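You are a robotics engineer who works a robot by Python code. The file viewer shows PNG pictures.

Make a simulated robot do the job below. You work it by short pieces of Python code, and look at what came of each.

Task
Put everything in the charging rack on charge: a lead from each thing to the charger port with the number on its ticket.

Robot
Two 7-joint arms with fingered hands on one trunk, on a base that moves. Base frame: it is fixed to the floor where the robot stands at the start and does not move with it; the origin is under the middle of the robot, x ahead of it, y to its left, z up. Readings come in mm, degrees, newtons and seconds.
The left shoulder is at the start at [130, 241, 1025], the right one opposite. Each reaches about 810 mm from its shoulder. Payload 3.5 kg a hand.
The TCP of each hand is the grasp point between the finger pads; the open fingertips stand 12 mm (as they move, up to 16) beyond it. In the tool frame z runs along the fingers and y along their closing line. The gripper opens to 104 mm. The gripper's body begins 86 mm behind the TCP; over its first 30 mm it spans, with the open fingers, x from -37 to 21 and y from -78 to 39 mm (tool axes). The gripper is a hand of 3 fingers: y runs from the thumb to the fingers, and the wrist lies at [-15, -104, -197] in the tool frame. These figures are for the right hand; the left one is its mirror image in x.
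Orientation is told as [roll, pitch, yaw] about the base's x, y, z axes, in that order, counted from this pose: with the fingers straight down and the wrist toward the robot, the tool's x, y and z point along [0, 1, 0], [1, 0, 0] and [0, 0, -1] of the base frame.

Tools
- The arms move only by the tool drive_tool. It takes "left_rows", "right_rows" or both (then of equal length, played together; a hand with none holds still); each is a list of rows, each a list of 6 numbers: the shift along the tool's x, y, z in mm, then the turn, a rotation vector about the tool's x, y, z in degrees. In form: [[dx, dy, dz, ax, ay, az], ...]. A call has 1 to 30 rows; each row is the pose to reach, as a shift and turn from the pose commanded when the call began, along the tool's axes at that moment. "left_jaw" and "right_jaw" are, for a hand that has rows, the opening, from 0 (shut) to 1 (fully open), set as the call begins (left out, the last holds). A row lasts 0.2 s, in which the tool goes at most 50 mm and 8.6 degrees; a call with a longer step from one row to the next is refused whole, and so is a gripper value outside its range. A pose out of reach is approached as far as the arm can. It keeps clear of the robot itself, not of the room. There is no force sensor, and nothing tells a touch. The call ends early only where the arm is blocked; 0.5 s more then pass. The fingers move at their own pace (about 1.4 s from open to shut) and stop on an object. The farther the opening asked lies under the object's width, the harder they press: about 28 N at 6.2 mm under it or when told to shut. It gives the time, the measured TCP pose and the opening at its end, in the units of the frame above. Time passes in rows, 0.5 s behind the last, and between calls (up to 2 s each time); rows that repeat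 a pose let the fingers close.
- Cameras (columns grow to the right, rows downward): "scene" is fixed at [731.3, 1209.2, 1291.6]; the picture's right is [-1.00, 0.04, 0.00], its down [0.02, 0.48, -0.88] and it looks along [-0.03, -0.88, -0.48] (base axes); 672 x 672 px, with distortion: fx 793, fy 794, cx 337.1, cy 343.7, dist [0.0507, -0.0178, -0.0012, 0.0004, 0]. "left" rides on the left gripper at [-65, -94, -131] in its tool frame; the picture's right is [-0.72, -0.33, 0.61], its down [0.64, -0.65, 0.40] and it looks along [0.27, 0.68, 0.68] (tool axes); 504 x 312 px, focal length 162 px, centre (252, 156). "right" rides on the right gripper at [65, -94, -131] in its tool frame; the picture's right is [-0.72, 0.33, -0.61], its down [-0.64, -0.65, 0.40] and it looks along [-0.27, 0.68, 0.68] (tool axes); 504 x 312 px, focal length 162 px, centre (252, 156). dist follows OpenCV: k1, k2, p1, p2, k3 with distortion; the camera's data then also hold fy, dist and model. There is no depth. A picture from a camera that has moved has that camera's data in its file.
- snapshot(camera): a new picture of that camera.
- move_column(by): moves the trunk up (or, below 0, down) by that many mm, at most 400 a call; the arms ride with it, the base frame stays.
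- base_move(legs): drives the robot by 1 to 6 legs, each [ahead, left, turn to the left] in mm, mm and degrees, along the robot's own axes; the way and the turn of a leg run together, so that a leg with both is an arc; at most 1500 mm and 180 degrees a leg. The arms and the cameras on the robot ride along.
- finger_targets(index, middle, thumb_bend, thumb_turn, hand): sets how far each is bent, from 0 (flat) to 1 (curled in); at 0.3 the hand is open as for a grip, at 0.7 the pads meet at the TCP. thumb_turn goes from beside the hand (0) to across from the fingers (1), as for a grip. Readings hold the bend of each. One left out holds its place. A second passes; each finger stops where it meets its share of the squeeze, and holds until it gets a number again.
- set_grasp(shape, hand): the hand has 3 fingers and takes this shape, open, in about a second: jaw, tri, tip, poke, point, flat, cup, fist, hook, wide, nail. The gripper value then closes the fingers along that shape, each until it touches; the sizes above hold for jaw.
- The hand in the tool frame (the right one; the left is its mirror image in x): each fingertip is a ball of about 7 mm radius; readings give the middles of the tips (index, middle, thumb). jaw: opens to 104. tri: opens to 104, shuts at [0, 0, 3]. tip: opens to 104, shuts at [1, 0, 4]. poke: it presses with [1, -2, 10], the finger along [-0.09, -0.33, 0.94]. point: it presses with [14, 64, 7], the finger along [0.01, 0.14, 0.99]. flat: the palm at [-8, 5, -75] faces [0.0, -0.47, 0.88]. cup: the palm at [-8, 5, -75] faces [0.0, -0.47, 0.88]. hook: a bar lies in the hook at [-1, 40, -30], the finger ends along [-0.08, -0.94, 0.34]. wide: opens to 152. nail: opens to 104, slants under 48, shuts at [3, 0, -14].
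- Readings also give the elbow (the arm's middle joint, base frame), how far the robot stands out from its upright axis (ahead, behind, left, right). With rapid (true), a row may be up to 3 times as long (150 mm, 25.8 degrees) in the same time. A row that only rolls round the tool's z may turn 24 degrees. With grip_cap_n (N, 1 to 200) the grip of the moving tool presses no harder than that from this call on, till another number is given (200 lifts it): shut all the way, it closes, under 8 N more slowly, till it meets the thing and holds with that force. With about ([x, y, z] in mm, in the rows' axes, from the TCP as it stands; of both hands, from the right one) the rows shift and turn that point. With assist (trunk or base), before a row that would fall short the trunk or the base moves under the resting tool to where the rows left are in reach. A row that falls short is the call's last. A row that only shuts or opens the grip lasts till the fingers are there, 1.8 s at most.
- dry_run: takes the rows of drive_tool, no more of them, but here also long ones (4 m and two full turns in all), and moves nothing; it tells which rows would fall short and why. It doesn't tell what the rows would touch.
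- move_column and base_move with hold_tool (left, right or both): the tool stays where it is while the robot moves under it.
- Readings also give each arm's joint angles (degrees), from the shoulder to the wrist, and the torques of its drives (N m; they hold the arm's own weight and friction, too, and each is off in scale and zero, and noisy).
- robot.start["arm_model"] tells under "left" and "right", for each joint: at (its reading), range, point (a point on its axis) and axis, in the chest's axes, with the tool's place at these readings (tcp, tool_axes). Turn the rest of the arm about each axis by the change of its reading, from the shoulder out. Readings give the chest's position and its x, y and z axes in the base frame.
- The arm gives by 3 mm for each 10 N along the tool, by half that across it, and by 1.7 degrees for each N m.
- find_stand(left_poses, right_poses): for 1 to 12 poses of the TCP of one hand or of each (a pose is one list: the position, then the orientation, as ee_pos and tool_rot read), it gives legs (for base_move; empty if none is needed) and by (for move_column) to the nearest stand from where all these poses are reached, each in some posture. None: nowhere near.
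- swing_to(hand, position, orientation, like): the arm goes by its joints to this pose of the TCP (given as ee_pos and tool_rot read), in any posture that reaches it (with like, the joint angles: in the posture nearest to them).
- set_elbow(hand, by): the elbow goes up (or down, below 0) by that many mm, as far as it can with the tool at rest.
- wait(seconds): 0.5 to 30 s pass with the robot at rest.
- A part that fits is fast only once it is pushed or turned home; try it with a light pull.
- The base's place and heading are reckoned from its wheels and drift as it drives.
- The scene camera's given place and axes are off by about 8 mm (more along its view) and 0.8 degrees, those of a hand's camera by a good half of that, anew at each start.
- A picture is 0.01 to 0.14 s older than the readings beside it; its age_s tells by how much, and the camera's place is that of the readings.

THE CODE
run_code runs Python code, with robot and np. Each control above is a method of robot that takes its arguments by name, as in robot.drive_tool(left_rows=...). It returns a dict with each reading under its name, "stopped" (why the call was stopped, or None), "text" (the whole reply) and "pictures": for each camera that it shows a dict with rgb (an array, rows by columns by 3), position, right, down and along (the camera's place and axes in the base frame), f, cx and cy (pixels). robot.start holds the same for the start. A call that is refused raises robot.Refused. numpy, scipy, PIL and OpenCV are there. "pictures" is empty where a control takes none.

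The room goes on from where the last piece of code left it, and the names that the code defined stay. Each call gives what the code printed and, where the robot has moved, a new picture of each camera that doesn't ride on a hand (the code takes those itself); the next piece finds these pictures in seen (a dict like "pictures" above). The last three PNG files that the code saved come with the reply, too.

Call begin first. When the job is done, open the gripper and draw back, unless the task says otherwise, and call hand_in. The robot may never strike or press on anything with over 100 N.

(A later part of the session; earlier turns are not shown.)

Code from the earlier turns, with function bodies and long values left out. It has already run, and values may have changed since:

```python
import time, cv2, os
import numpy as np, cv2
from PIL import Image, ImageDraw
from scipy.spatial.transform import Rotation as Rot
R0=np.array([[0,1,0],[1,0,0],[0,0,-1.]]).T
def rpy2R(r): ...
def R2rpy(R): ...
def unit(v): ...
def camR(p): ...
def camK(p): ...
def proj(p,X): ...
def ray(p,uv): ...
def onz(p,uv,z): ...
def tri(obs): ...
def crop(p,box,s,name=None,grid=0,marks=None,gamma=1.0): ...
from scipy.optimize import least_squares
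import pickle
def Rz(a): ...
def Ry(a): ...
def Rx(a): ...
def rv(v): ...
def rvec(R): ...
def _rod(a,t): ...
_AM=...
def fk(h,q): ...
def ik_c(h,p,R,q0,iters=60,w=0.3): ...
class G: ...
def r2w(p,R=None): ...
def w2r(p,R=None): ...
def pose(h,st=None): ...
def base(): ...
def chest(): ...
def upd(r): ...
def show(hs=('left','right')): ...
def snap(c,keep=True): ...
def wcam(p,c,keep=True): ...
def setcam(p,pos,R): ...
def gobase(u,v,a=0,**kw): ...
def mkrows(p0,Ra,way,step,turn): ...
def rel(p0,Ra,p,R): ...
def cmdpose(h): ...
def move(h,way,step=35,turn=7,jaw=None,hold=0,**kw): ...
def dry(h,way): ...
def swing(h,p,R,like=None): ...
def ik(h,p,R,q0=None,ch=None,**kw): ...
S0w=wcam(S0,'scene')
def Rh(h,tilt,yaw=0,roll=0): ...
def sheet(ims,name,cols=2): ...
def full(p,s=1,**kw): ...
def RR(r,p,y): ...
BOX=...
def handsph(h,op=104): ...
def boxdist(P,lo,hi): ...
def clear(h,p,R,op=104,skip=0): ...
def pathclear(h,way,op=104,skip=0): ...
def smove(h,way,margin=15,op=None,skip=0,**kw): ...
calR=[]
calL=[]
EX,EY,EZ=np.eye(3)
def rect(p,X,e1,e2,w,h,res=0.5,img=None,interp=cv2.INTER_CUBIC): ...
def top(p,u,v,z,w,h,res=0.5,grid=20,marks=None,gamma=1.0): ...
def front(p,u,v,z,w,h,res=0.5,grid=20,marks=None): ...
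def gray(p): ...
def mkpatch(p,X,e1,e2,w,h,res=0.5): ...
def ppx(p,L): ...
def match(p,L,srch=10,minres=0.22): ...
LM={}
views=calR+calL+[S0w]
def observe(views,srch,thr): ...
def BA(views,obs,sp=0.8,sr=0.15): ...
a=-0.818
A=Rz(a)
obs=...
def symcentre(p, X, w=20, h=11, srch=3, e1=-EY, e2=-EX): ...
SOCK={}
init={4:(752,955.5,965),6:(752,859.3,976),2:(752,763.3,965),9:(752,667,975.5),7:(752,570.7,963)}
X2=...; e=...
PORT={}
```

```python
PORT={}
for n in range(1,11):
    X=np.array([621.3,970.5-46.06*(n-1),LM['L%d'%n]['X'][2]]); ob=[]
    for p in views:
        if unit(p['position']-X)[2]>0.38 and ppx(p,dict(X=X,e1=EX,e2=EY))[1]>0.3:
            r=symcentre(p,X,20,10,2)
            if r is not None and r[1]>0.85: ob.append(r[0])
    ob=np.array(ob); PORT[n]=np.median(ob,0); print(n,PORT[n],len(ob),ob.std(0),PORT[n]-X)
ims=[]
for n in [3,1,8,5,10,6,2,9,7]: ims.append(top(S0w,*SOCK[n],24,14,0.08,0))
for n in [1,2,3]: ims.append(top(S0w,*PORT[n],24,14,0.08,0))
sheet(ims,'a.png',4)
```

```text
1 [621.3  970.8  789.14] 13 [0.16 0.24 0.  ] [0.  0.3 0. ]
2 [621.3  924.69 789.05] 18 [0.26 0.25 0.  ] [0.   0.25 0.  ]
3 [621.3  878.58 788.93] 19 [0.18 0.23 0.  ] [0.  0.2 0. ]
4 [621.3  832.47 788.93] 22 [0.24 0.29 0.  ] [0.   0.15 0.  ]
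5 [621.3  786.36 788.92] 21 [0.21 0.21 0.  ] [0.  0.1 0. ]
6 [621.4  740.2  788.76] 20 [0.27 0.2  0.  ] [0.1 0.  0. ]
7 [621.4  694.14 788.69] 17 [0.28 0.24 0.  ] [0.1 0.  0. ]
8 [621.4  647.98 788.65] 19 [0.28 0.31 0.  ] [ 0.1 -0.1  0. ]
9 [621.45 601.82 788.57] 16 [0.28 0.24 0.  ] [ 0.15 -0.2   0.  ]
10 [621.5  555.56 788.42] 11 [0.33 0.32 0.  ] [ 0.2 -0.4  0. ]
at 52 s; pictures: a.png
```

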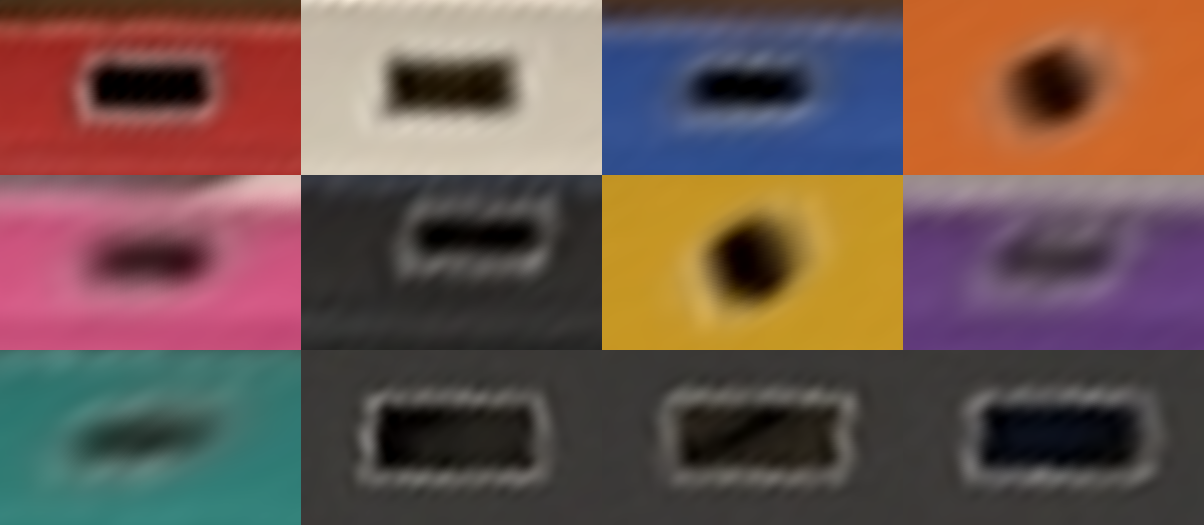

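```python
for i,(f_,b_) in enumerate(zip([3,1,8,5,10],[4,6,2,9,7])):
    v=955.6-96.22*i
    SOCK[f_]=np.array([675.1,v,SOCK[f_][2]]); SOCK[b_]=np.array([752.1,v,SOCK[b_][2]])
SOCK[6][2]=975.0; SOCK[9][2]=974.7
lib8=r'''
def pnp(p,ob,sp=3.0,sr=0.4,sig=0.15):
    pos,R=p['position'].copy(),camR(p); X=np.array([o[0] for o in ob]); UV=np.array([o[1] for o in ob])
    q={k:p[k] for k in p if k not in('rgb','g')}
    def f(x):
        r=proj(setcam(q,pos+x[:3],rv(x[3:])@R),X)-UV; f.r=r
        rr=r/sig; nr=np.linalg.norm(rr,axis=1,keepdims=True); rr=rr*np.sqrt(2*np.log1p(nr**2/2))/np.maximum(nr,1e-9)
        return np.r_[rr.ravel(),x[:3]/sp,x[3:]/sr]
    def f0(x):
        r=proj(setcam(q,pos+x[:3],rv(x[3:])@R),X)-UV
        return np.r_[r.ravel()/(3*sig),x[:3]/sp,x[3:]/sr]
    x=least_squares(f0,np.zeros(6),loss='soft_l1').x
    x=least_squares(f,x).x; f(x)
    setcam(p,pos+x[:3],rv(x[3:])@R); return x,np.linalg.norm(f.r,axis=1)
def refine(p,srch=(5,3),sp=np.array([1.,1,1]),sr=np.array([.12,.12,.12]),thr=0.85,verbose=False):
    pos0,R0_=p['position'].copy(),camR(p); e=[]; x=np.zeros(6); nm=[]
    for s in srch:
        ob=[]; nm=[]
        for n,L in LM.items():
            m=match(p,L,s)
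            if m and m[1]>thr: ob.append((L['X'],m[0])); nm.append(n)
        setcam(p,pos0,R0_)
        if len(ob)<2: return None
        x,e=pnp(p,ob,sp,sr)
    p['dx']=x; p['nlm']=int((e<0.4).sum())
    if verbose: print(p['cam'],'dx',x.round(2),'lm',p['nlm'],'/',len(e),'med',np.median(e).round(2))
    return x
def reloc(ps,srch=(16,4),verbose=True):
    # after a base move: mend G.W from landmark views
    D=[]
    for p in ps:
        pos0=p['position'].copy()
        x=refine(p,srch,np.array([12.,12,1]),np.array([.12,.12,1.2]),verbose=verbose)
        if x is not None and p['nlm']>=3: D.append((x[5],pos0,p['position'].copy(),p['nlm']))
    if not D: print('reloc: no landmarks'); return False
    w=np.array([d[3] for d in D],float); w/=w.sum()
    a=float(w@np.array([d[0] for d in D])); A=Rz(a)
    t=w@np.array([d[2]-A@d[1] for d in D]); t[2]=0
    G.W=[G.W[0]+a,A@G.W[1]+t]
    return True
def camtool(h):
    s=-1 if h=='left' else 1
    return G.ct[h]
def lookpose(h,P,D,uv,yaw,vdir=(0,0,-1)):
    tc,Rc=G.ct[h]; d=Rc@unit([(uv[0]-252)/161.6,(uv[1]-156)/161.6,1]); vdir=unit(vdir)
    a=R0@d; ax=np.cross(a,vdir); R=rv(unit(ax)*np.degrees(np.arctan2(np.linalg.norm(ax),a@vdir)))@R0
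    R=rv(-vdir*yaw)@R
    return np.array(P,float)-D*vdir-R@tc,R
'''
open('lib8.py','w').write(lib8); exec(lib8)
G.ct={}
for h,ps in [('left',calL),('right',calR)]:
    T=[];Q=[]
    for p in ps:
        pr,Rr_=np.array(p['st'][h+'_ee_pos']),rpy2R(p['st'][h+'_tool_rot']); pos,R=p['raw']
        T.append(Rr_.T@(pos-pr)); Q.append(Rr_.T@R)
    print(h,np.mean(T,0),np.std(T,0)); Rm=Rot.from_matrix(Q).mean().as_matrix(); dt,dR=G.he[h]
    G.ct[h]=(np.mean(T,0)+Rm@dt,Rm@dR); print(G.ct[h])
def save():
    pickle.dump(dict(LM=LM,SOCK=SOCK,PORT=PORT,he=G.he,ct=G.ct,scene=G.scene,W=G.W),open('state.pkl','wb'))
save()
smove('left',((560,800,1130),RR(0,0,-10)))
gobase(130,230,0)
L=snap('left'); Rr=snap('right'); reloc([L,Rr]); print(G.W); show()
sheet([full(L,1.4),full(Rr,1.4)],'a.png',2)
for yaw in [0,-30,-60,30]:
    p,R=lookpose('left',(680,400,743),230,(380,90),yaw); print(p.round(0),R2rpy(R).round(0),clear('left',p,R),ik('left',p,R)[:3])
```

```text
left [ -65.14  -94.98 -131.12] [1.08 0.61 1.11]
(array([ -63.85, -102.68, -132.  ]), array([[-0.72,  0.64,  0.27],
       [-0.33, -0.66,  0.68],
       [ 0.61,  0.4 ,  0.68]]))
right [  65.35  -93.91 -130.94] [0.94 0.78 0.82]
(array([  65.92,  -93.19, -131.8 ]), array([[-0.72, -0.64, -0.27],
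       [ 0.33, -0.65,  0.68],
       [-0.61,  0.4 ,  0.68]]))
left dx [-0.77 -0.52 -0.23 -0.03  0.01 -0.05] lm 5 / 5 med 0.04
[17.53464792371584, array([-1.06, -0.15,  0.  ])]
left [ 560.9  401.1 1130.1] rpy [  0.4   0.  -10.1] open 103.6 q [86, 52, -53, 132, 70, -100, 60]
right [ 541.9  -74.9 1123. ] rpy [ 0.1 -0.1 -0.9] open 104.0 q [116, 76, -88, 137, 76, -83, 62]
base [130.5 209.9  -0.2] chest [ 173.  210. 1224.] t 56.3
[707. 526. 848.] [29. 31.  8.] (-18, 'back', 2) (array([ 76.45,  21.77, -82.97,  47.22,  51.97, -83.36,  21.7 ]), np.float64(3.1792728779851066e-13), np.float64(31.64360524160537))
[766. 495. 848.] [ 29.  31. -22.] (5, 'cash', 2) (array([ 74.97,  12.59, -73.55,  34.66,  44.21, -70.76, -10.88]), np.float64(2.1534695335279975e-13), np.float64(32.6596990089256))
[802. 439. 848.] [ 29.  31. -52.] (29, 'cash', 1) (array([ 74.85,   7.75, -71.3 ,  31.29,  48.08, -60.71, -40.03]), np.float64(3.982053528496398e-13), np.float64(29.292695253580618))
[641. 522. 848.] [29. 31. 38.] (-29, 'front', 2) (array([ 81.21,  30.06, -96.01,  61.19,  68.57, -91.14,  56.75]), np.float64(3.384458165530333e-13), np.float64(23.860744493845118))
at 56 s; pictures: scene, a.png
```

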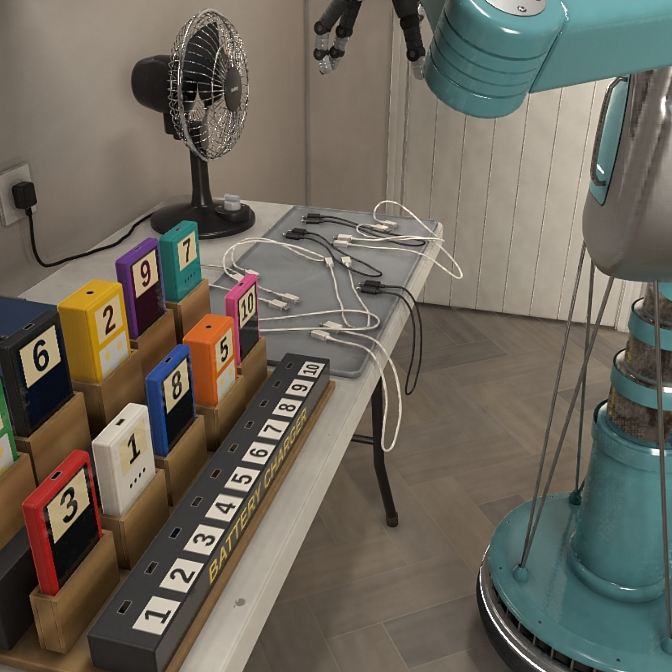

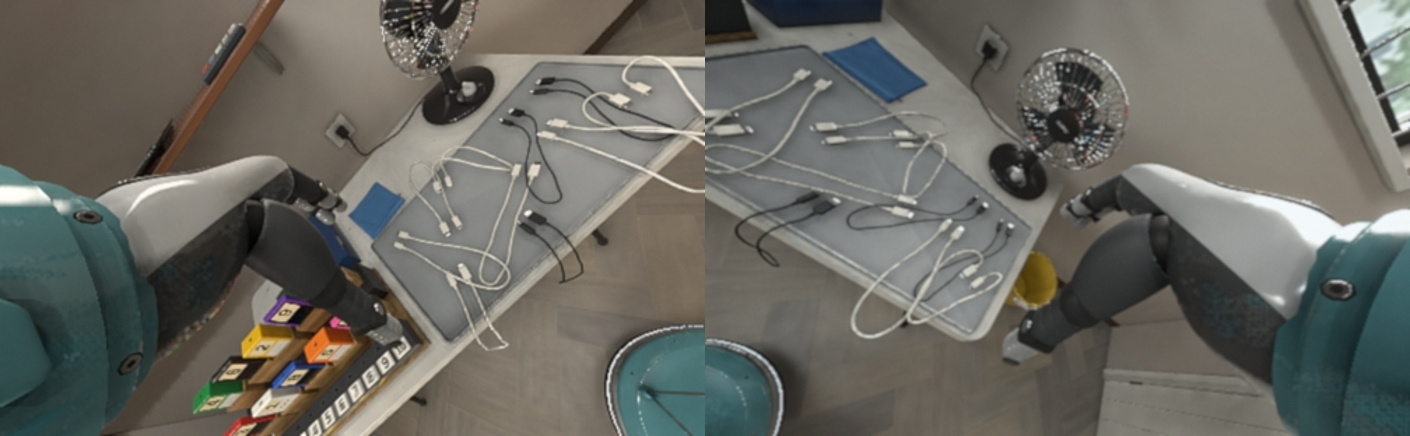

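```python
for h,sg in [('left',-1),('right',1)]:
    dt,dR=G.he[h]; Rm=G.ct[h][1]@dR.T
    G.ct[h]=(np.array([65.1*sg,-94.3,-131.0])+Rm@dt,G.ct[h][1])
smove('right',((470,-120,1100),RR(0,0,0)))
sv=[]
for P,yaw in [((620,330,743),-40),((720,330,743),-50),((720,200,743),-20),((600,200,743),-20)]:
    w=lookpose('left',P,270,(370,100),yaw); print(w[0].round(0),clear('left',*w),dry('left',w))
    if smove('left',w,hold=1): sv.append(snap('left'))
sheet([full(p,1.35) for p in sv],'a.png',2); show()
```

```text
SHORT right [29.6 17.5  9.6] [ 0.2 -0.1 -0.6] ['right hand out of reach, approached as far as the arm can: row 2 (row 2: joint 4 at its end (1 is at the shoulder); short by 8.0 mm and 0.0 degrees)']
[716. 405. 882.] (92, 'front', 1) every row is in reach
[827. 388. 882.] (89, 'cash', 1) left hand would fall short: row 1 (row 1: the arm is stretched; short by 38.0 mm and 3.0 degrees; the last pose is in reach with the trunk moved by -200.0 mm; with assist the robot looks for a place from which the rows are in reach)
SHORT left [-38.3   6.7  -0.1] [-1.5  1.7  2.7] ['left hand out of reach, approached as far as the arm can: row 3 (row 3: the arm is stretched; short by 11.0 mm and 1.0 degrees)']
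[784. 304. 882.] (31, 'fan', 8) left hand would fall short: row 1 (row 1: the arm is stretched; short by 88.0 mm and 26.0 degrees; the last pose is in reach with the trunk moved by -150.0 mm; with assist the robot looks for a place from which the rows are in reach)
SHORT left [ 4.1 87.3 -0.1] [  9.6 -13.5 -19.9] ['left hand out of reach, approached as far as the arm can: row 1 (row 1: the arm is stretched; short by 22.0 mm and 6.0 degrees)']
[664. 304. 882.] (96, 'table', 0) every row is in reach
left [665.3 304.8 880.4] rpy [ 26.1  31.4 -12.3] open 103.6 q [77, 5, -82, 62, 49, -94, 29]
right [ 500.9 -102.6 1109.4] rpy [ 0.1 -0.2 -0.5] open 104.0 q [116, 88, -86, 144, 78, -82, 57]
base [133.6 208.9   0. ] chest [ 174.  209. 1224.] t 63.8
at 64 s; pictures: scene, a.png
```

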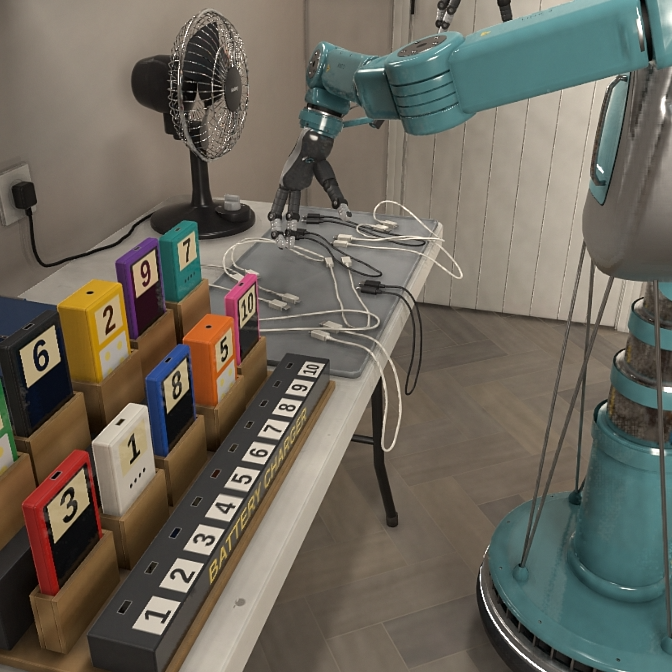

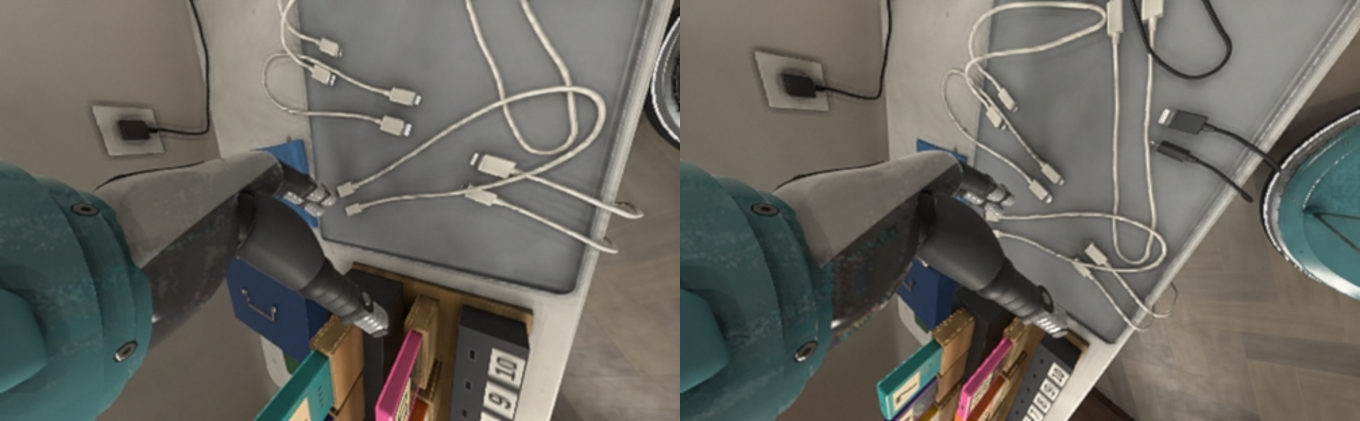

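```python
def column(by,**kw):
    r=upd(robot.move_column(by=by,**kw)); G.cmd={'left':None,'right':None}; return r
_gobase=gobase
def gobase(*a,**k):
    r=_gobase(*a,**k); G.cmd={'left':None,'right':None}; return r
def dmove(h,way,**kw):
    d=dry(h,way)
    if 'every row' not in d: print('DRY',d[:260]); return False
    return smove(h,way,**kw)
smove('left',((620,320,1060),RR(20,20,-12)))
smove('right',((520,-200,1200),RR(0,0,-20)))
column(-130); gobase(190,130,0); show()
for P,yaw in [((720,330,743),-45),((740,200,743),-10),((600,200,743),-20),((700,60,743),10),((600,20,743),-10)]:
    w=lookpose('left',P,250,(370,100),yaw); print(w[0].round(0),clear('left',*w))
    if dmove('left',w,hold=1): sv.append(snap('left'))
sheet([full(p,1.35) for p in sv[2:]],'a.png',2); show()
```

```text
left [675.1 244.1 930.6] rpy [ 20.   20.1 -12. ] open 103.6 q [97, 22, -72, 108, 64, -115, 54]
right [ 574.8 -278.  1070.9] rpy [ -0.2   0.5 -20. ] open 104.0 q [86, 92, -30, 131, 87, -102, 54]
base [188.6 131.1  -0.1] chest [ 271.  129. 1095.] t 70.5
[822. 397. 862.] (73, 'cash', 1)
[785. 313. 862.] (27, 'fan', 11)
[664. 304. 862.] (76, 'table', 0)
[704. 182. 862.] (61, 'fan', 8)
[645. 133. 862.] (76, 'table', 0)
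left [646.7 131.2 863. ] rpy [25.8 31.5 -2.6] open 103.6 q [106, -2, -97, 82, 82, -103, 66]
right [ 574.5 -280.1 1070.1] rpy [ -0.2   0.6 -20. ] open 104.0 q [86, 92, -30, 131, 87, -102, 55]
base [188.8 130.8  -0.1] chest [ 271.  129. 1098.] t 78.0
at 78 s; pictures: scene, a.png
```

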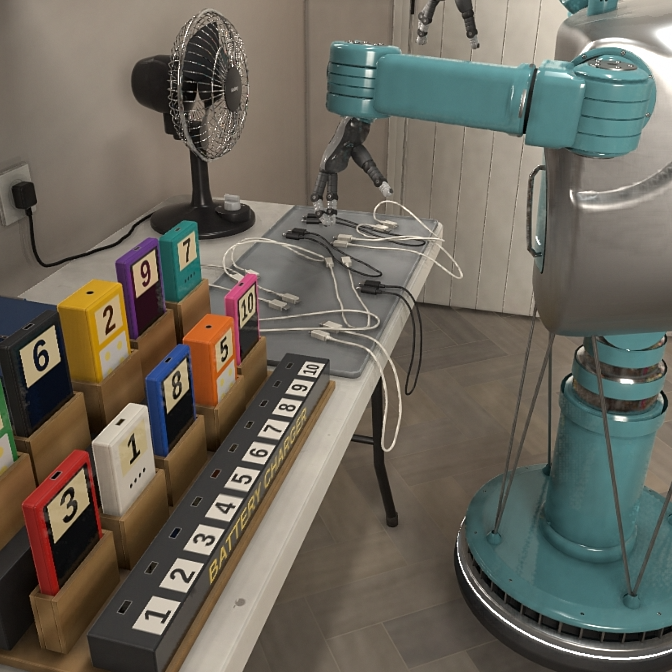

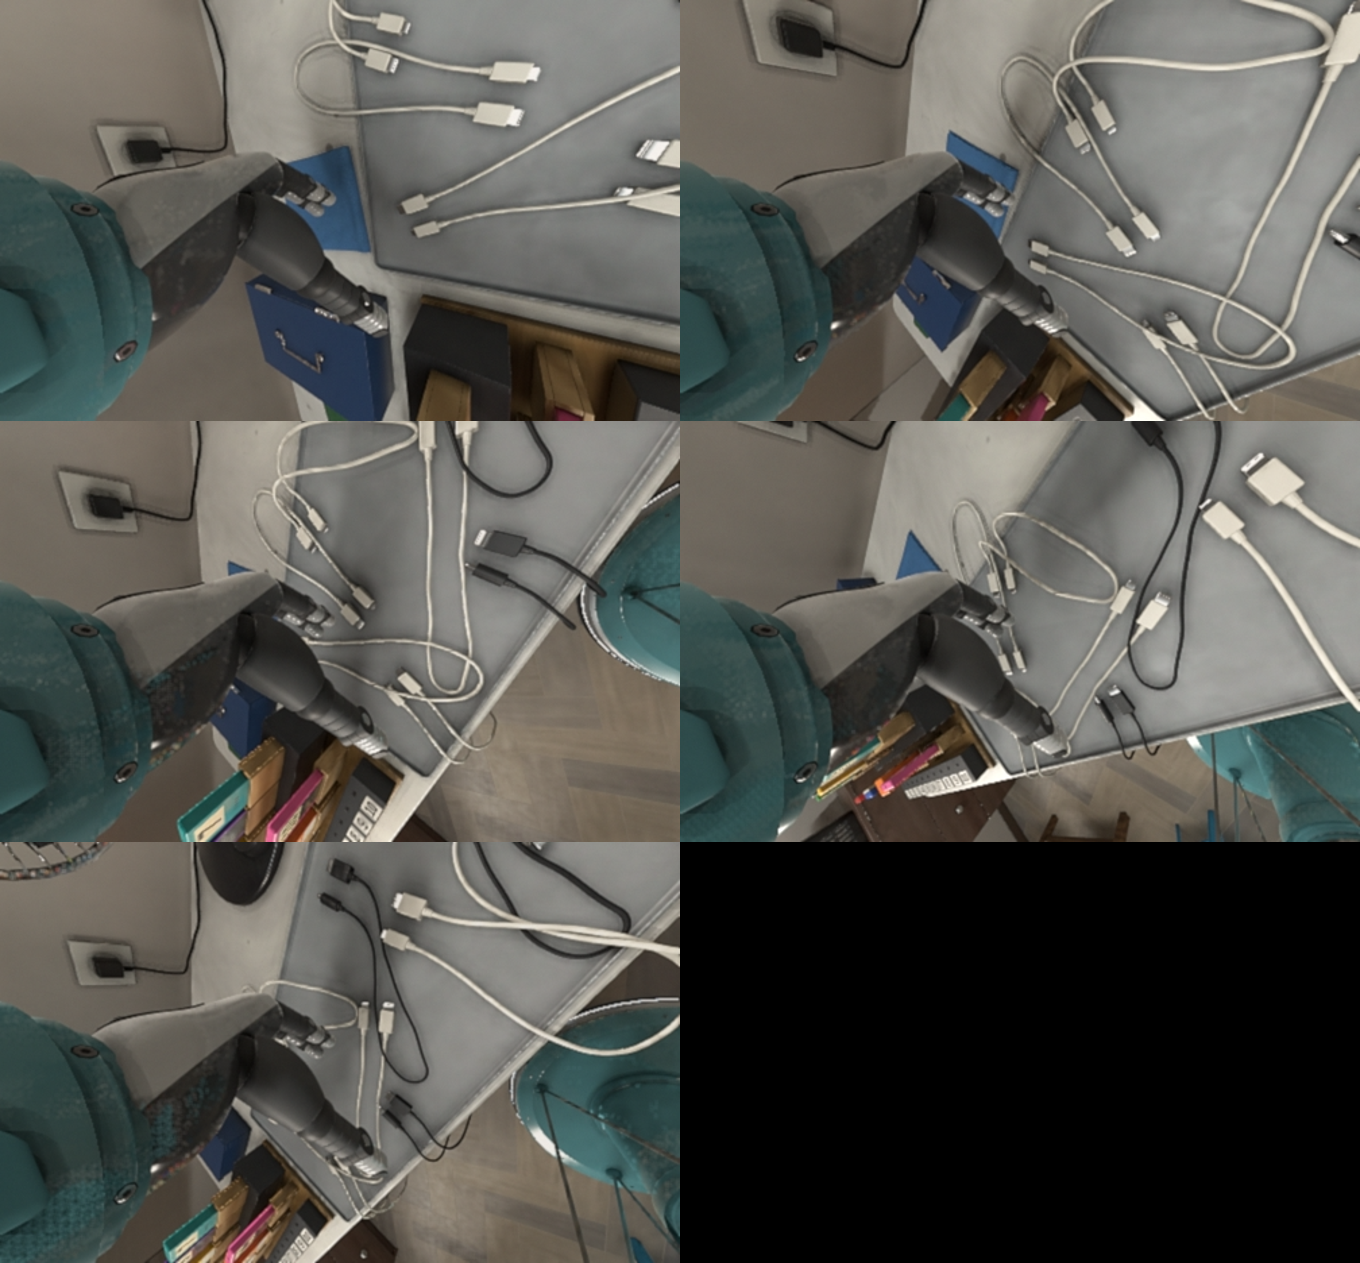

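```python
smove('left',((640,140,900),RR(25.8,31.5,-2.6)))
gobase(190,-60,0)
for P,yaw in [((700,-30,743),10),((600,-70,743),-10),((540,-20,743),-10)]:
    w=lookpose('left',P,270,(370,100),yaw); print(w[0].round(0),clear('left',*w))
    if dmove('left',w,hold=1): sv.append(snap('left'))
def mosaic(ps,u0,u1,v0,v1,z,res=0.5,grid=50):
    acc=None
    for p in ps:
        u,v=(u0+u1)/2,(v0+v1)/2
        o,m=rect(p,(u,v,z),-EY,-EX,v1-v0,u1-u0,res); ny,nx=m.shape
        a,b=np.meshgrid(v-(np.arange(nx)-nx//2)*res,u-(np.arange(ny)-ny//2)*res); P=np.stack([b,a,np.full_like(a,z)],-1).reshape(-1,3)
        uv=proj(p,P).reshape(ny,nx,2); x=uv[...,0] if p['cam']=='left' else 503-uv[...,0]; y=uv[...,1]
        hand=((x<255)&(y>100))|((x<300)&(y>180)&(y<260))
        d=P-p['position']; dist=np.linalg.norm(d,axis=1); w=((-d[:,2]/dist)**2/(d@p['along'])).reshape(ny,nx)*(m&~hand)
        if acc is None: acc=np.zeros_like(o); best=np.zeros(m.shape)
        s=w>best; acc[s]=o[s]; best[s]=w[s]
    im=Image.fromarray(acc); d=ImageDraw.Draw(im)
    for vv in range(int(np.ceil(v0/grid))*grid,int(v1),grid):
        X=nx//2+(v-vv)/res; d.line([X,0,X,8],fill=(255,255,0)); d.text((X+2,5),str(vv),fill=(255,255,0))
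    for uu in range(int(np.ceil(u0/grid))*grid,int(u1),grid):
        Y=ny//2+(u-uu)/res; d.line([0,Y,8,Y],fill=(255,255,0)); d.text((10,Y-5),str(uu),fill=(255,255,0))
    return im
mosaic(sv,470,960,-170,540,748,0.48).save('a.png'); show()
```

```text
[704.  92. 882.] (61, 'fan', 8)
[645.  43. 882.] (96, 'table', 0)
[585.  93. 882.] (96, 'table', 0)
left [586.7  92.1 883.7] rpy [25.9 31.3 -2.6] open 103.6 q [117, 28, -103, 121, 88, -98, 74]
right [ 579.8 -469.9 1070.8] rpy [ -0.2   0.5 -19.8] open 104.0 q [86, 92, -30, 131, 87, -102, 55]
base [189.  -63.7   0.2] chest [ 274.  -62. 1096.] t 84.5
at 84 s; pictures: scene, a.png
```

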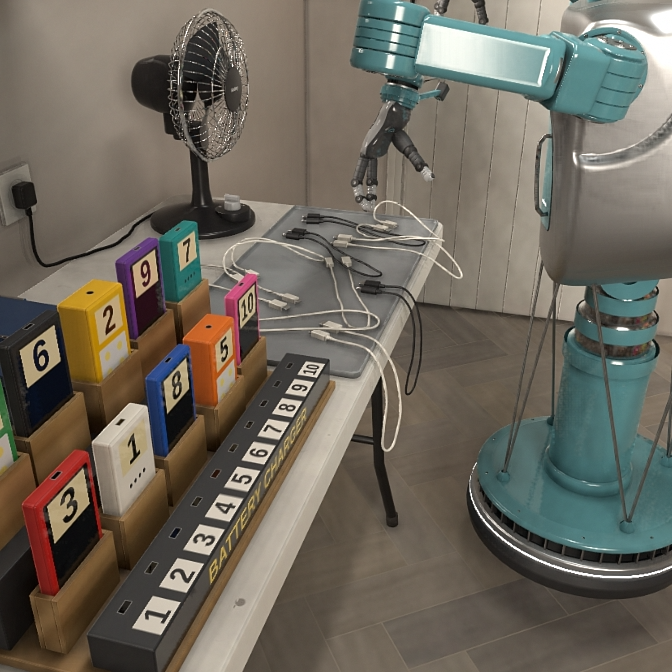

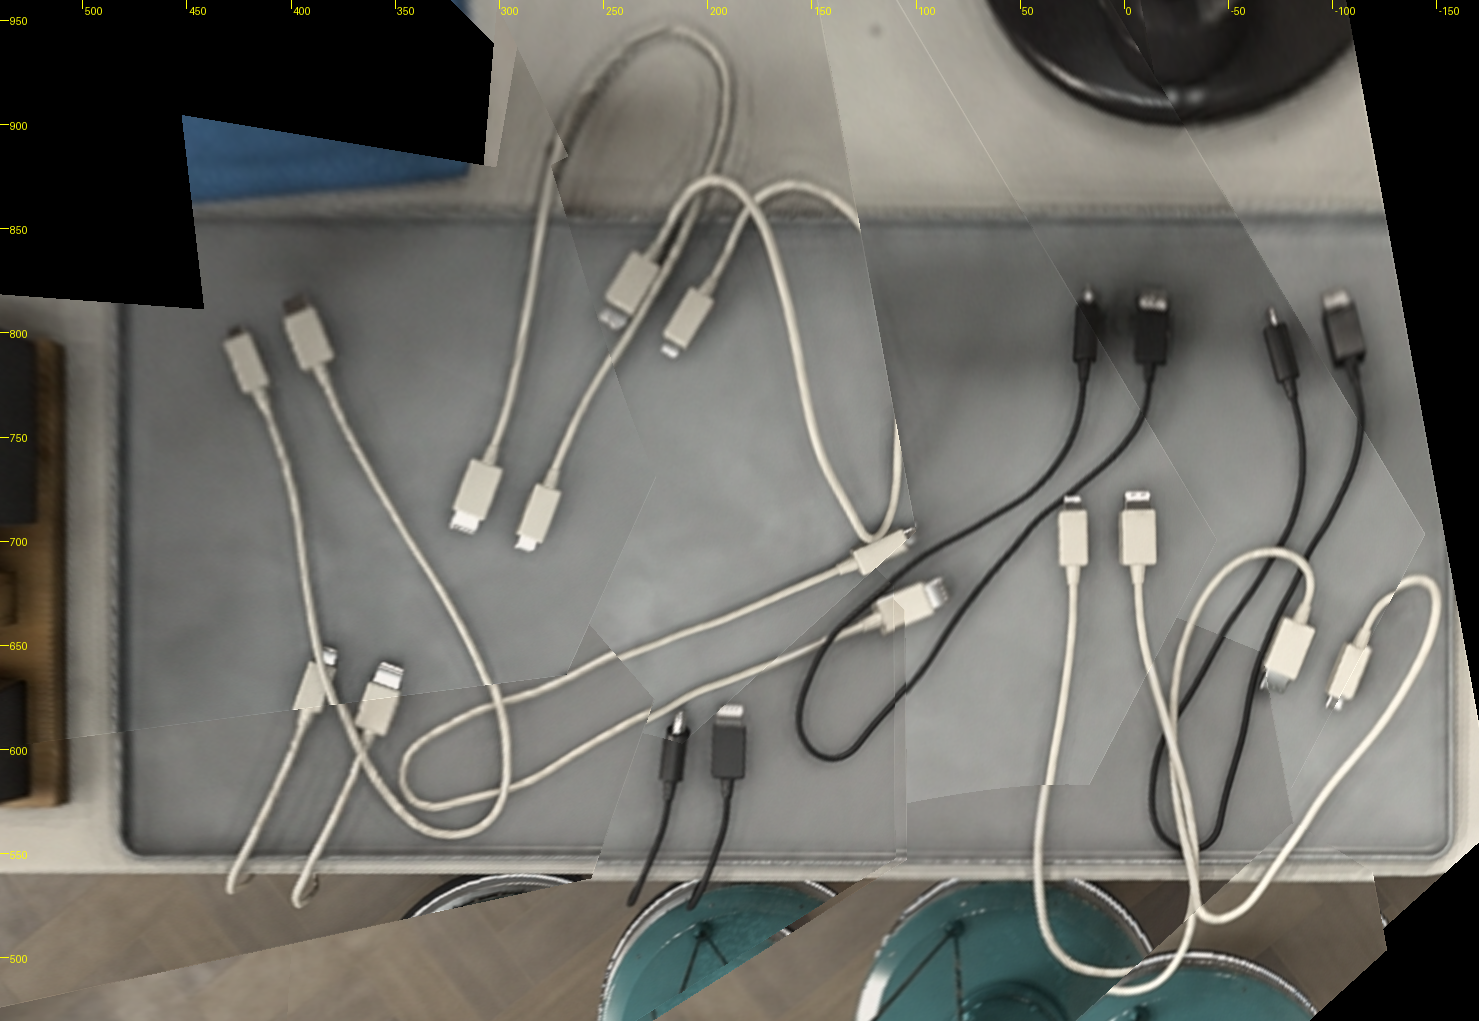

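```python
def plugR(yaw): # plug frame columns: d (to tip), w, n(up) lying flat
    return Rz(yaw)
def toolR(h,d,n,phi,s):
    # d plug axis, n face toward the hand; s=+1: the tip is on the camera side
    d=unit(d); n=unit(n); f=np.radians(phi); z=d*np.sin(f)-n*np.cos(f); x=(d*np.cos(f)+n*np.sin(f))*s*(1 if h=='right' else -1)
    return np.array([x,np.cross(z,x),z]).T
def chest_at(u,v,a,zc):
    du=np.interp(zc,[1030,1131,1231],[110,72,41]); pit=np.interp(zc,[1030,1131,1231],[17.95,11.3,6.2])
    return np.array([u,v,zc])+Rz(a)@[du,0,0],Rz(a)@Ry(pit)
rng=np.random.default_rng(0)
def allik(h,p,R,ch,n=14):
    out=[]; lo,hi=_AM[h]['rng'].T
    for k in range(n):
        q,e,m,pts=ik(h,p,R,lo+(hi-lo)*(0.15+0.7*rng.random(7)),ch,iters=70)
        if e<1 and not any(np.abs(q-o[0]).max()<25 for o in out): out.append((q,m,pts))
    return sorted(out,key=lambda o:-o[1])
t=time.time()
for zc in [1100]:
  ch=chest_at(170,0,0,zc)
  for name,p,R in [('pick s+ 0',(700,-200,750),toolR('right',EX,EZ,40,1)),('pick s+ 0 far',(790,-300,750),toolR('right',EX,EZ,40,1)),('pick s+ 0 near',(600,-300,750),toolR('right',EX,EZ,40,1)),('pick s- 0',(700,-150,750),toolR('right',EX,EZ,40,-1)),
     ('pick s+ 160',(720,-150,750),toolR('right',Rz(160)@EX,EZ,40,1)),('pick s- 160',(720,-150,750),toolR('right',Rz(160)@EX,EZ,40,-1)),
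     ('ins s+',(621,-100,810),toolR('right',-EZ,-EX,40,1)),('ins s-',(621,-250,810),toolR('right',-EZ,-EX,40,-1)),('dev s+',(752,-100,995),toolR('right',-EZ,-EX,40,1)),('dev s-',(752,-250,995),toolR('right',-EZ,-EX,40,-1))]:
    print(name)
    for q,m,pts in allik('right',p,R,ch): print('   ',q.round(0).astype(int),round(m),'elbow',pts[3].round(0))
print(time.time()-t)
```

```text
pick s+ 0
    [ 16  -7 -23 110 -54 -91 113] 16 elbow [ 315. -190.  800.]
    [ 103   17 -132  110 -132   98   30] 15 elbow [ 567. -309. 1073.]
    [ 15 -10 -21 110 124  89 -69] 13 elbow [ 311. -180.  801.]
    [ 104   16 -134  110   49  -96 -148] 13 elbow [ 570. -301. 1081.]
pick s+ 0 far
    [ 30   0  -9  96 -40 -81 108] 23 elbow [ 386. -237.  814.]
    [ 29  -7  -2  96 134  76 -78] 16 elbow [ 383. -204.  815.]
    [  95   36 -118   96 -148   88    4] 16 elbow [ 528. -396. 1043.]
    [ 104   30 -133   96   40  -82 -168] 4 elbow [ 545. -373. 1079.]
pick s+ 0 near
    [ -6  -1 -10 134 134  82 -75] 10 elbow [ 199. -231.  802.]
    [ -6   0 -10 134 -46 -83 105] 10 elbow [ 200. -235.  802.]
    [  98   40 -138  134   28 -108 -145] 7 elbow [ 514. -418. 1052.]
    [  93   43 -132  134 -155  111   29] 4 elbow [ 500. -432. 1035.]
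pick s- 0
    [ 26  34 -26 115  51 -56 -70] 29 elbow [ 353. -399.  850.]
    [ 51  53 -63 115  49 -35 -45] 29 elbow [ 406. -467.  944.]
    [ 79  56 -97 115  35 -22 -18] 29 elbow [ 446. -475. 1012.]
    [  24   32  -23  115 -130   59  108] 29 elbow [ 349. -389.  843.]
    [-64 141  32 115 -35 -22  75] 2 elbow [ 516. -419. 1126.]
    [-60 146  25 115 138  27 -92] 1 elbow [ 528. -397. 1144.]
pick s+ 160
    [ 81  15 -83  21 -49  89 120] 19 elbow [ 551. -292.  987.]
    [ 76  13 -49  21  98 -95 -57] 19 elbow [ 548. -287.  976.]
    [ 87  -4 113  21 113 101 102] 14 elbow [ 560. -248.  997.]
pick s- 160
ins s+
    [ 12  29 -26 139  29 -62 -62] 5 elbow [ 295. -374.  824.]
    [ 37  51 -56 139  18 -50 -28] 5 elbow [ 371. -460.  910.]
    [   7   15  -17  139 -150   70  103] 5 elbow [ 267. -310.  801.]
    [-63 142  34 139 -20 -51  53] 3 elbow [ 520. -413. 1131.]
ins s-
    [ -2  -3 -21 136 122  85 -70] 8 elbow [ 220. -213.  798.]
    [ -2  -3 -21 136 -58 -85 110] 8 elbow [ 220. -213.  798.]
    [ 114   16 -147  136 -132  106   59] 0 elbow [ 567. -307. 1127.]
dev s+
    [ 76  41 -48 120  59 -65 -40] 24 elbow [ 496. -423. 1001.]
    [ 97  49 -75 120  62 -49 -29] 24 elbow [ 490. -451. 1078.]
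    [  68   34  -37  120 -124   73  134] 24 elbow [ 497. -395.  963.]
    [ -56  131   72  120 -119   32  165] 7 elbow [ 480. -450. 1166.]
    [ -31  143   41  120 -146   14 -154] 4 elbow [ 465. -407. 1261.]
dev s-
    [ 134   34 -122  122 -123  102   10] 13 elbow [ 507. -391. 1215.]
    [  46  -14  -11  122  -55 -104   81] 9 elbow [ 456. -163.  866.]
    [  46  -16  -10  122  123  103 -100] 7 elbow [ 453. -155.  867.]
    [ 140   31 -130  122   61  -96 -166] 6 elbow [ 501. -375. 1243.]
4.859594345092773
at 84 s; pictures: none, as the robot has not moved
```

```python
lib9=r'''
def ikfix(h,p,R,q0,j3,ch,iters=25):
    c,C=ch; p=C.T@(np.array(p,float)-c); R=C.T@R; q=np.array(q0,float); q[2]=j3; ix=[0,1,3,4,5,6]
    for it in range(iters):
        P,Q,pts,axs=fk(h,q); E=R@Q.T
        w=np.array([E[2,1]-E[1,2],E[0,2]-E[2,0],E[1,0]-E[0,1]])/2; s=np.linalg.norm(w); ang=np.arctan2(s,(np.trace(E)-1)/2)
        e=np.r_[p-P,200*w*(ang/s if s>1e-9 else 1)]
        if np.linalg.norm(e)<0.05: break
        J=np.vstack([np.cross(axs,P-pts).T,200*axs.T])[:,ix]
        dq=J.T@np.linalg.solve(J@J.T+9*np.eye(6),e); n=np.abs(dq).max()
        if n>0.4: dq*=0.4/n
        q[ix]+=np.degrees(dq)
    lo,hi=_AM[h]['rng'].T
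    return q,np.linalg.norm(e),np.minimum(q-lo,hi-q),pts@C.T+c
def family(h,p,R,ch,q0=None,j3s=(-130,-110,-90,-70,-50,-30,-10)):
    # natural wrist branch (joint 6 below 0), by elbow swivel
    out=[]
    c,C=ch
    for j3 in j3s:
        q=np.array([20-0.8*j3,30,j3,100,40,-80,60.]) if q0 is None else q0
        q,e,m,pts=ikfix(h,p,R,q,j3,ch,40)
        if e>1 or q[3]<0: continue
        if q[5]>0: q[4]+=180; q[5]*=-1; q[6]+=180
        q[4]=(q[4]+180)%360-180; q[6]=(q[6]+130)%360-130
        lo,hi=_AM[h]['rng'].T; out.append((q,np.minimum(q-lo,hi-q),pts))
    return out
'''
open('lib9.py','w').write(lib9); exec(lib9)
ch=chest_at(0,0,0,1100)
for phi in [25,45]:
 for psi in [0,25,50]:
  for pos in [(560,-150,750),(560,-350,750),(450,-450,750)]:
    F=family('right',pos,toolR('right',Rz(psi)@EX,EZ,phi,1),ch)
    print(phi,psi,pos,' '.join('%d:%d(j%d)'%(q[2],m.min(),m.argmin()+1) for q,m,pts in F))
```

```text
25 0 (560, -150, 750) -130:-18(j7) -110:-9(j7) -90:0(j6) -70:-5(j6) -50:-4(j6) -30:4(j6) -10:-4(j2)
25 0 (560, -350, 750) -130:-3(j7) -110:5(j7) -90:13(j7) -70:12(j6) -50:9(j6) -30:8(j6) -10:14(j6)
25 0 (450, -450, 750) -130:3(j7) -110:8(j7) -90:12(j7) -70:16(j7) -50:19(j4) -30:19(j4) -10:17(j6)
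25 25 (560, -150, 750) -130:-5(j7) -110:8(j7) -90:13(j6) -70:8(j6) -50:9(j6) -30:16(j6) -10:0(j2)
25 25 (560, -350, 750) -130:14(j7) -110:24(j7) -90:31(j4) -70:31(j4) -50:31(j6) -30:29(j6) -10:28(j6)
25 25 (450, -450, 750) -130:17(j3) -110:18(j4) -90:18(j4) -70:18(j4) -50:18(j4) -30:18(j4) -10:18(j4)
25 50 (560, -150, 750) -130:13(j7) -110:28(j7) -90:30(j4) -70:30(j6) -50:28(j6) -30:29(j6) -10:14(j2)
25 50 (560, -350, 750) -130:17(j3) -110:33(j4) -90:33(j4) -70:33(j4) -50:33(j4) -30:33(j4) -10:33(j4)
25 50 (450, -450, 750) -130:17(j3) -110:25(j4) -90:25(j4) -70:25(j4) -50:25(j4) -30:25(j4)
45 0 (560, -150, 750) -130:-38(j7) -110:-23(j7) -90:-5(j7) -70:0(j6) -50:7(j6) -30:14(j2) -10:-7(j2)
45 0 (560, -350, 750) -130:-24(j7) -110:-13(j7) -90:-2(j7) -70:7(j7) -50:19(j7) -30:23(j6) -10:32(j4)
45 0 (450, -450, 750) -130:-18(j7) -110:-13(j7) -90:-9(j7) -70:-6(j7) -50:-1(j7) -30:6(j7) -10:17(j4)
45 25 (560, -150, 750) -130:-22(j7) -110:-5(j7) -90:9(j7) -70:20(j6) -50:26(j6) -30:29(j2) -10:3(j2)
45 25 (560, -350, 750) -130:-8(j7) -110:1(j7) -90:9(j7) -70:16(j7) -50:26(j7) -30:28(j4) -10:28(j4)
45 25 (450, -450, 750) -130:-5(j7) -110:-6(j7) -90:-6(j7) -70:-7(j7) -50:-8(j7) -30:-9(j7) -10:-32(j7)
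45 50 (560, -150, 750) -130:-5(j7) -110:10(j7) -90:23(j7) -70:28(j4) -50:28(j4) -30:28(j4) -10:25(j2)
45 50 (560, -350, 750) -130:0(j7) -110:10(j7) -90:19(j7) -70:28(j7) -50:35(j4) -30:35(j4) -10:35(j4)
45 50 (450, -450, 750) -130:-17(j7) -110:-23(j7) -90:-27(j7) -70:-31(j7) -50:-35(j7) -30:-43(j7)
at 84 s; pictures: none, as the robot has not moved
```

```python
smove('left',((580,230,1020),RR(0,0,-10)))
gobase(150,250,0)
print(dmove('right',((560,170,980),RR(0,0,0))))
w=lookpose('left',(560,170,1010),230,(370,110),0,(0.2,-1,-0.1))
best=None
for yaw in range(-180,180,15):
    w=lookpose('left',(560,170,1010),240,(370,110),yaw,(0.15,-1,-0.3)); q,e,m,pts=ik('left',*w)
    if e<1: print(yaw,w[0].round(0),R2rpy(w[1]).round(0),round(m),clear('left',*w))
show()
```

```text
DRY right hand would fall short: row 1 (row 1: joint 4 at its end (1 is at the shoulder); short by 156.0 mm and 9.0 degrees; another posture of the arm reaches the last pose; with assist the robot looks for a place from which the rows are in reach)
False
-150 [ 529.  235. 1152.] [  94.   -0. -140.] 2 (215, 'front', 12)
-135 [ 559.  239. 1154.] [  86.  -12. -135.] 5 (216, 'front', 12)
-120 [ 589.  246. 1147.] [  76.  -23. -128.] 9 (208, 'back', 11)
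-105 [ 616.  254. 1134.] [  64.  -33. -118.] 12 (194, 'back', 11)
-90 [ 638.  263. 1114.] [  49.  -40. -104.] 15 (179, 'back', 11)
-75 [ 653.  273. 1089.] [ 30. -44. -87.] 18 (163, 'back', 11)
-60 [ 661.  282. 1061.] [ 10. -43. -69.] 20 (147, 'back', 11)
-45 [ 661.  291. 1031.] [ -8. -38. -54.] 21 (131, 'back', 11)
-30 [ 654.  299. 1002.] [-22. -30. -41.] 21 (117, 'back', 10)
-15 [638. 304. 976.] [-33. -20. -32.] 20 (106, 'back', 10)
0 [617. 308. 954.] [-42.  -8. -26.] 19 (104, 'back', 10)
15 [590. 309. 938.] [-50.   4. -21.] 17 (97, 'front', 10)
30 [561. 307. 928.] [-57.  17. -18.] 14 (97, 'front', 10)
45 [530. 303. 927.] [-63.  30. -17.] 11 (104, 'front', 10)
60 [501. 297. 933.] [-71.  43. -17.] 8 (115, 'front', 11)
75 [474. 288. 947.] [-81.  56. -20.] 4 (128, 'front', 11)
90 [452. 279. 967.] [-98.  68. -31.] 1 (144, 'front', 11)
left [ 538.2  545.1 1021.3] rpy [ 0.1 -0.1 -9.6] open 103.6 q [131, 86, -83, 142, 91, -84, 48]
right [ 540.2 -153.  1069.7] rpy [ -0.2   0.5 -19.3] open 104.0 q [86, 92, -30, 131, 87, -102, 54]
base [148.9 250.5   0.6] chest [ 233.  252. 1095.] t 88.5
at 89 s; pictures: scene
```

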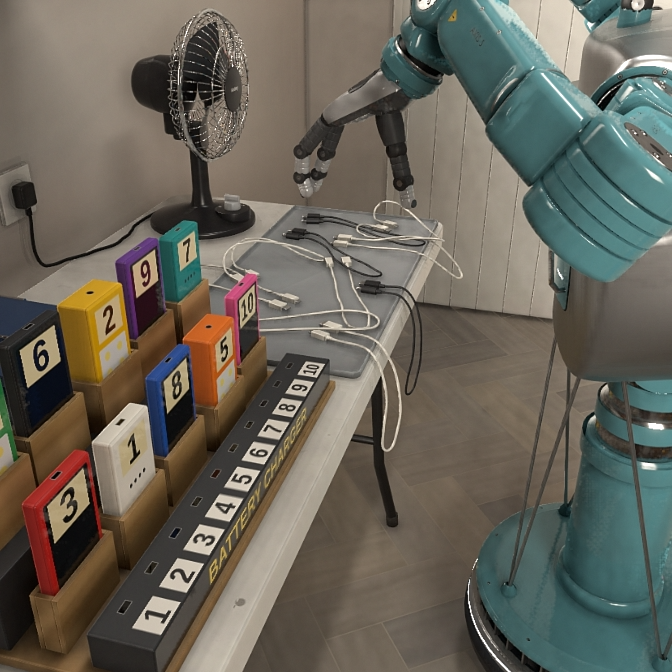

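```python
lib10=r'''
def armsph(h,q=None,ch=None):
    c,C=ch or chest(); P,Q,pts,axs=fk(h,G.st[h+'_joint angles'] if q is None else q); pts=pts@C.T+c
    S=[pts[1]+(pts[3]-pts[1])*t for t in(0,.35,.7,1)]+[pts[3]+(pts[5]-pts[3])*t for t in(.33,.66,1)]
    return np.array(S),np.array([65,60,60,65,58,52,50.])
def sphclear(P,r):
    best=(1e9,None,None)
    for n,(lo,hi) in BOX.items():
        d=boxdist(P,lo,hi)-r; i=d.argmin()
        if d[i]<best[0]: best=(round(float(d[i])),n,int(i))
    return best
def allsph():
    Ps=[];rs=[]
    for h in('left','right'):
        p,R=pose(h); P,r=handsph(h,G.st[h+'_opening']); Ps.append(P@R.T+p); rs.append(r)
        P,r=armsph(h); Ps.append(P); rs.append(r)
    return np.vstack(Ps),np.concatenate(rs)
def baseclear(u,v,a,arc=False):
    b=base(); P,r=allsph(); L=(P-[b[0],b[1],0])@Rz(b[2]); best=(1e9,)
    ts=np.linspace(0,1,12)
    way=[(b[0],b[1],b[2]+(a-b[2])*t) for t in ts]+[(b[0]+(u-b[0])*t,b[1]+(v-b[1])*t,a) for t in np.linspace(0,1,30)]
    for x,y,an in way: best=min(best,sphclear(L@Rz(an).T+[x,y,0],r))
    return best
def gobase(u,v,a=0,margin=25,**kw):
    assert u<=215
    if 'hold_tool' not in kw:
        c=baseclear(u,v,a)
        if c[0]<margin: print('BASE WAY NOT CLEAR',c); return False
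    b=base(); d=Rz(-b[2])@np.array([u-b[0],v-b[1],0]); da=a-b[2]; legs=[]
    if abs(da)>1.0:
        d=Rz(-a)@np.array([u-b[0],v-b[1],0]); legs.append([0,0,float(da)])
    if np.linalg.norm(d)>2: legs.append([float(d[0]),float(d[1]),0])
    if legs: r=upd(robot.base_move(legs=legs,**kw)); G.last=r
    G.cmd={'left':None,'right':None}
    return not G.st['stopped']
def column(by,**kw):
    r=upd(robot.move_column(by=by,**kw)); G.cmd={'left':None,'right':None}; return r
def dmove(h,way,**kw):
    d=dry(h,way)
    if 'every row' not in d: print('DRY',d[:260]); return False
    return smove(h,way,**kw)
def grip(h,op,cap=None,n=1):
    kw={h+'_rows':[[0,0,0,0,0,0]]*n,h+'_jaw':float(np.clip(op/104,0,1))}
    if cap: kw['grip_cap_n']=cap
    return upd(robot.drive_tool(**kw))
def shape(h,s): return upd(robot.set_grasp(shape=s,hand=h))
def around(p,X,half,s,**kw):
    u,v=proj(p,X)[0]; u,v=int(round(u)),int(round(v)); hx,hy=(half,half) if np.isscalar(half) else half
    return crop(p,(u-hx,v-hy,u+hx,v+hy),s,**kw)
'''
open('lib10.py','w').write(lib10); exec(lib10)
gobase(60,250,0)
print(dmove('right',((600,130,980),RR(0,0,0))))
w=lookpose('left',(590,130,1030),260,(370,120),-30,(0.15,-1,-0.3)); print(dmove('left',w)); show()
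ims=[]
for sh in ['tip','nail','tri']:
    shape('right',sh)
    for op in [30,14]:
        r=grip('right',op); print(sh,op,r['right_opening'],r['right_fingertips'],r['right_bend'])
        L=snap('left'); Rr=snap('right'); X=pose('right')[0]
        ims+=[around(L,X+[0,0,35],(70,60),2.4),around(Rr,X,(70,60),2.4)]
sheet(ims,'a.png',4)
```

```text
True
True
left [ 679.6  273.  1030.7] rpy [-24.9 -30.9 -39.9] open 103.6 q [100, 39, -79, 92, 105, -28, 4]
right [600.5 128.8 983. ] rpy [ 0.1 -0.2  0.1] open 104.0 q [101, 36, -70, 116, 60, -99, 72]
base [ 62.  253.7   0.9] chest [ 145.  252. 1095.] t 95.3
tip 30 29.2 [[-0.4, 21.8, 3.9], [-9.4, -3.3, -46.7], [-0.5, -23.5, 3.1]] [0.58, 0.93, 0.59, 1.0]
tip 14 12.0 [[1.0, 8.4, 2.2], [-9.0, -3.6, -49.8], [0.5, -7.7, 1.0]] [0.7, 0.94, 0.66, 1.0]
nail 30 30.4 [[2.4, 22.2, -13.8], [-9.1, -3.6, -47.9], [2.4, -23.3, -15.7]] [0.71, 0.93, 0.5, 1.0]
nail 14 13.7 [[3.3, 14.0, -12.9], [-8.1, -3.4, -47.1], [2.0, -14.6, -15.2]] [0.73, 0.93, 0.5, 1.0]
tri 30 29.6 [[7.7, 22.5, 4.4], [-8.5, 21.2, 4.4], [-0.5, -21.2, 2.0]] [0.59, 0.59, 0.58, 1.0]
tri 14 14.3 [[7.8, 13.6, 4.3], [-9.0, 13.3, 3.1], [-0.5, -12.8, 2.7]] [0.66, 0.66, 0.65, 1.0]
at 110 s; pictures: scene, a.png
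```

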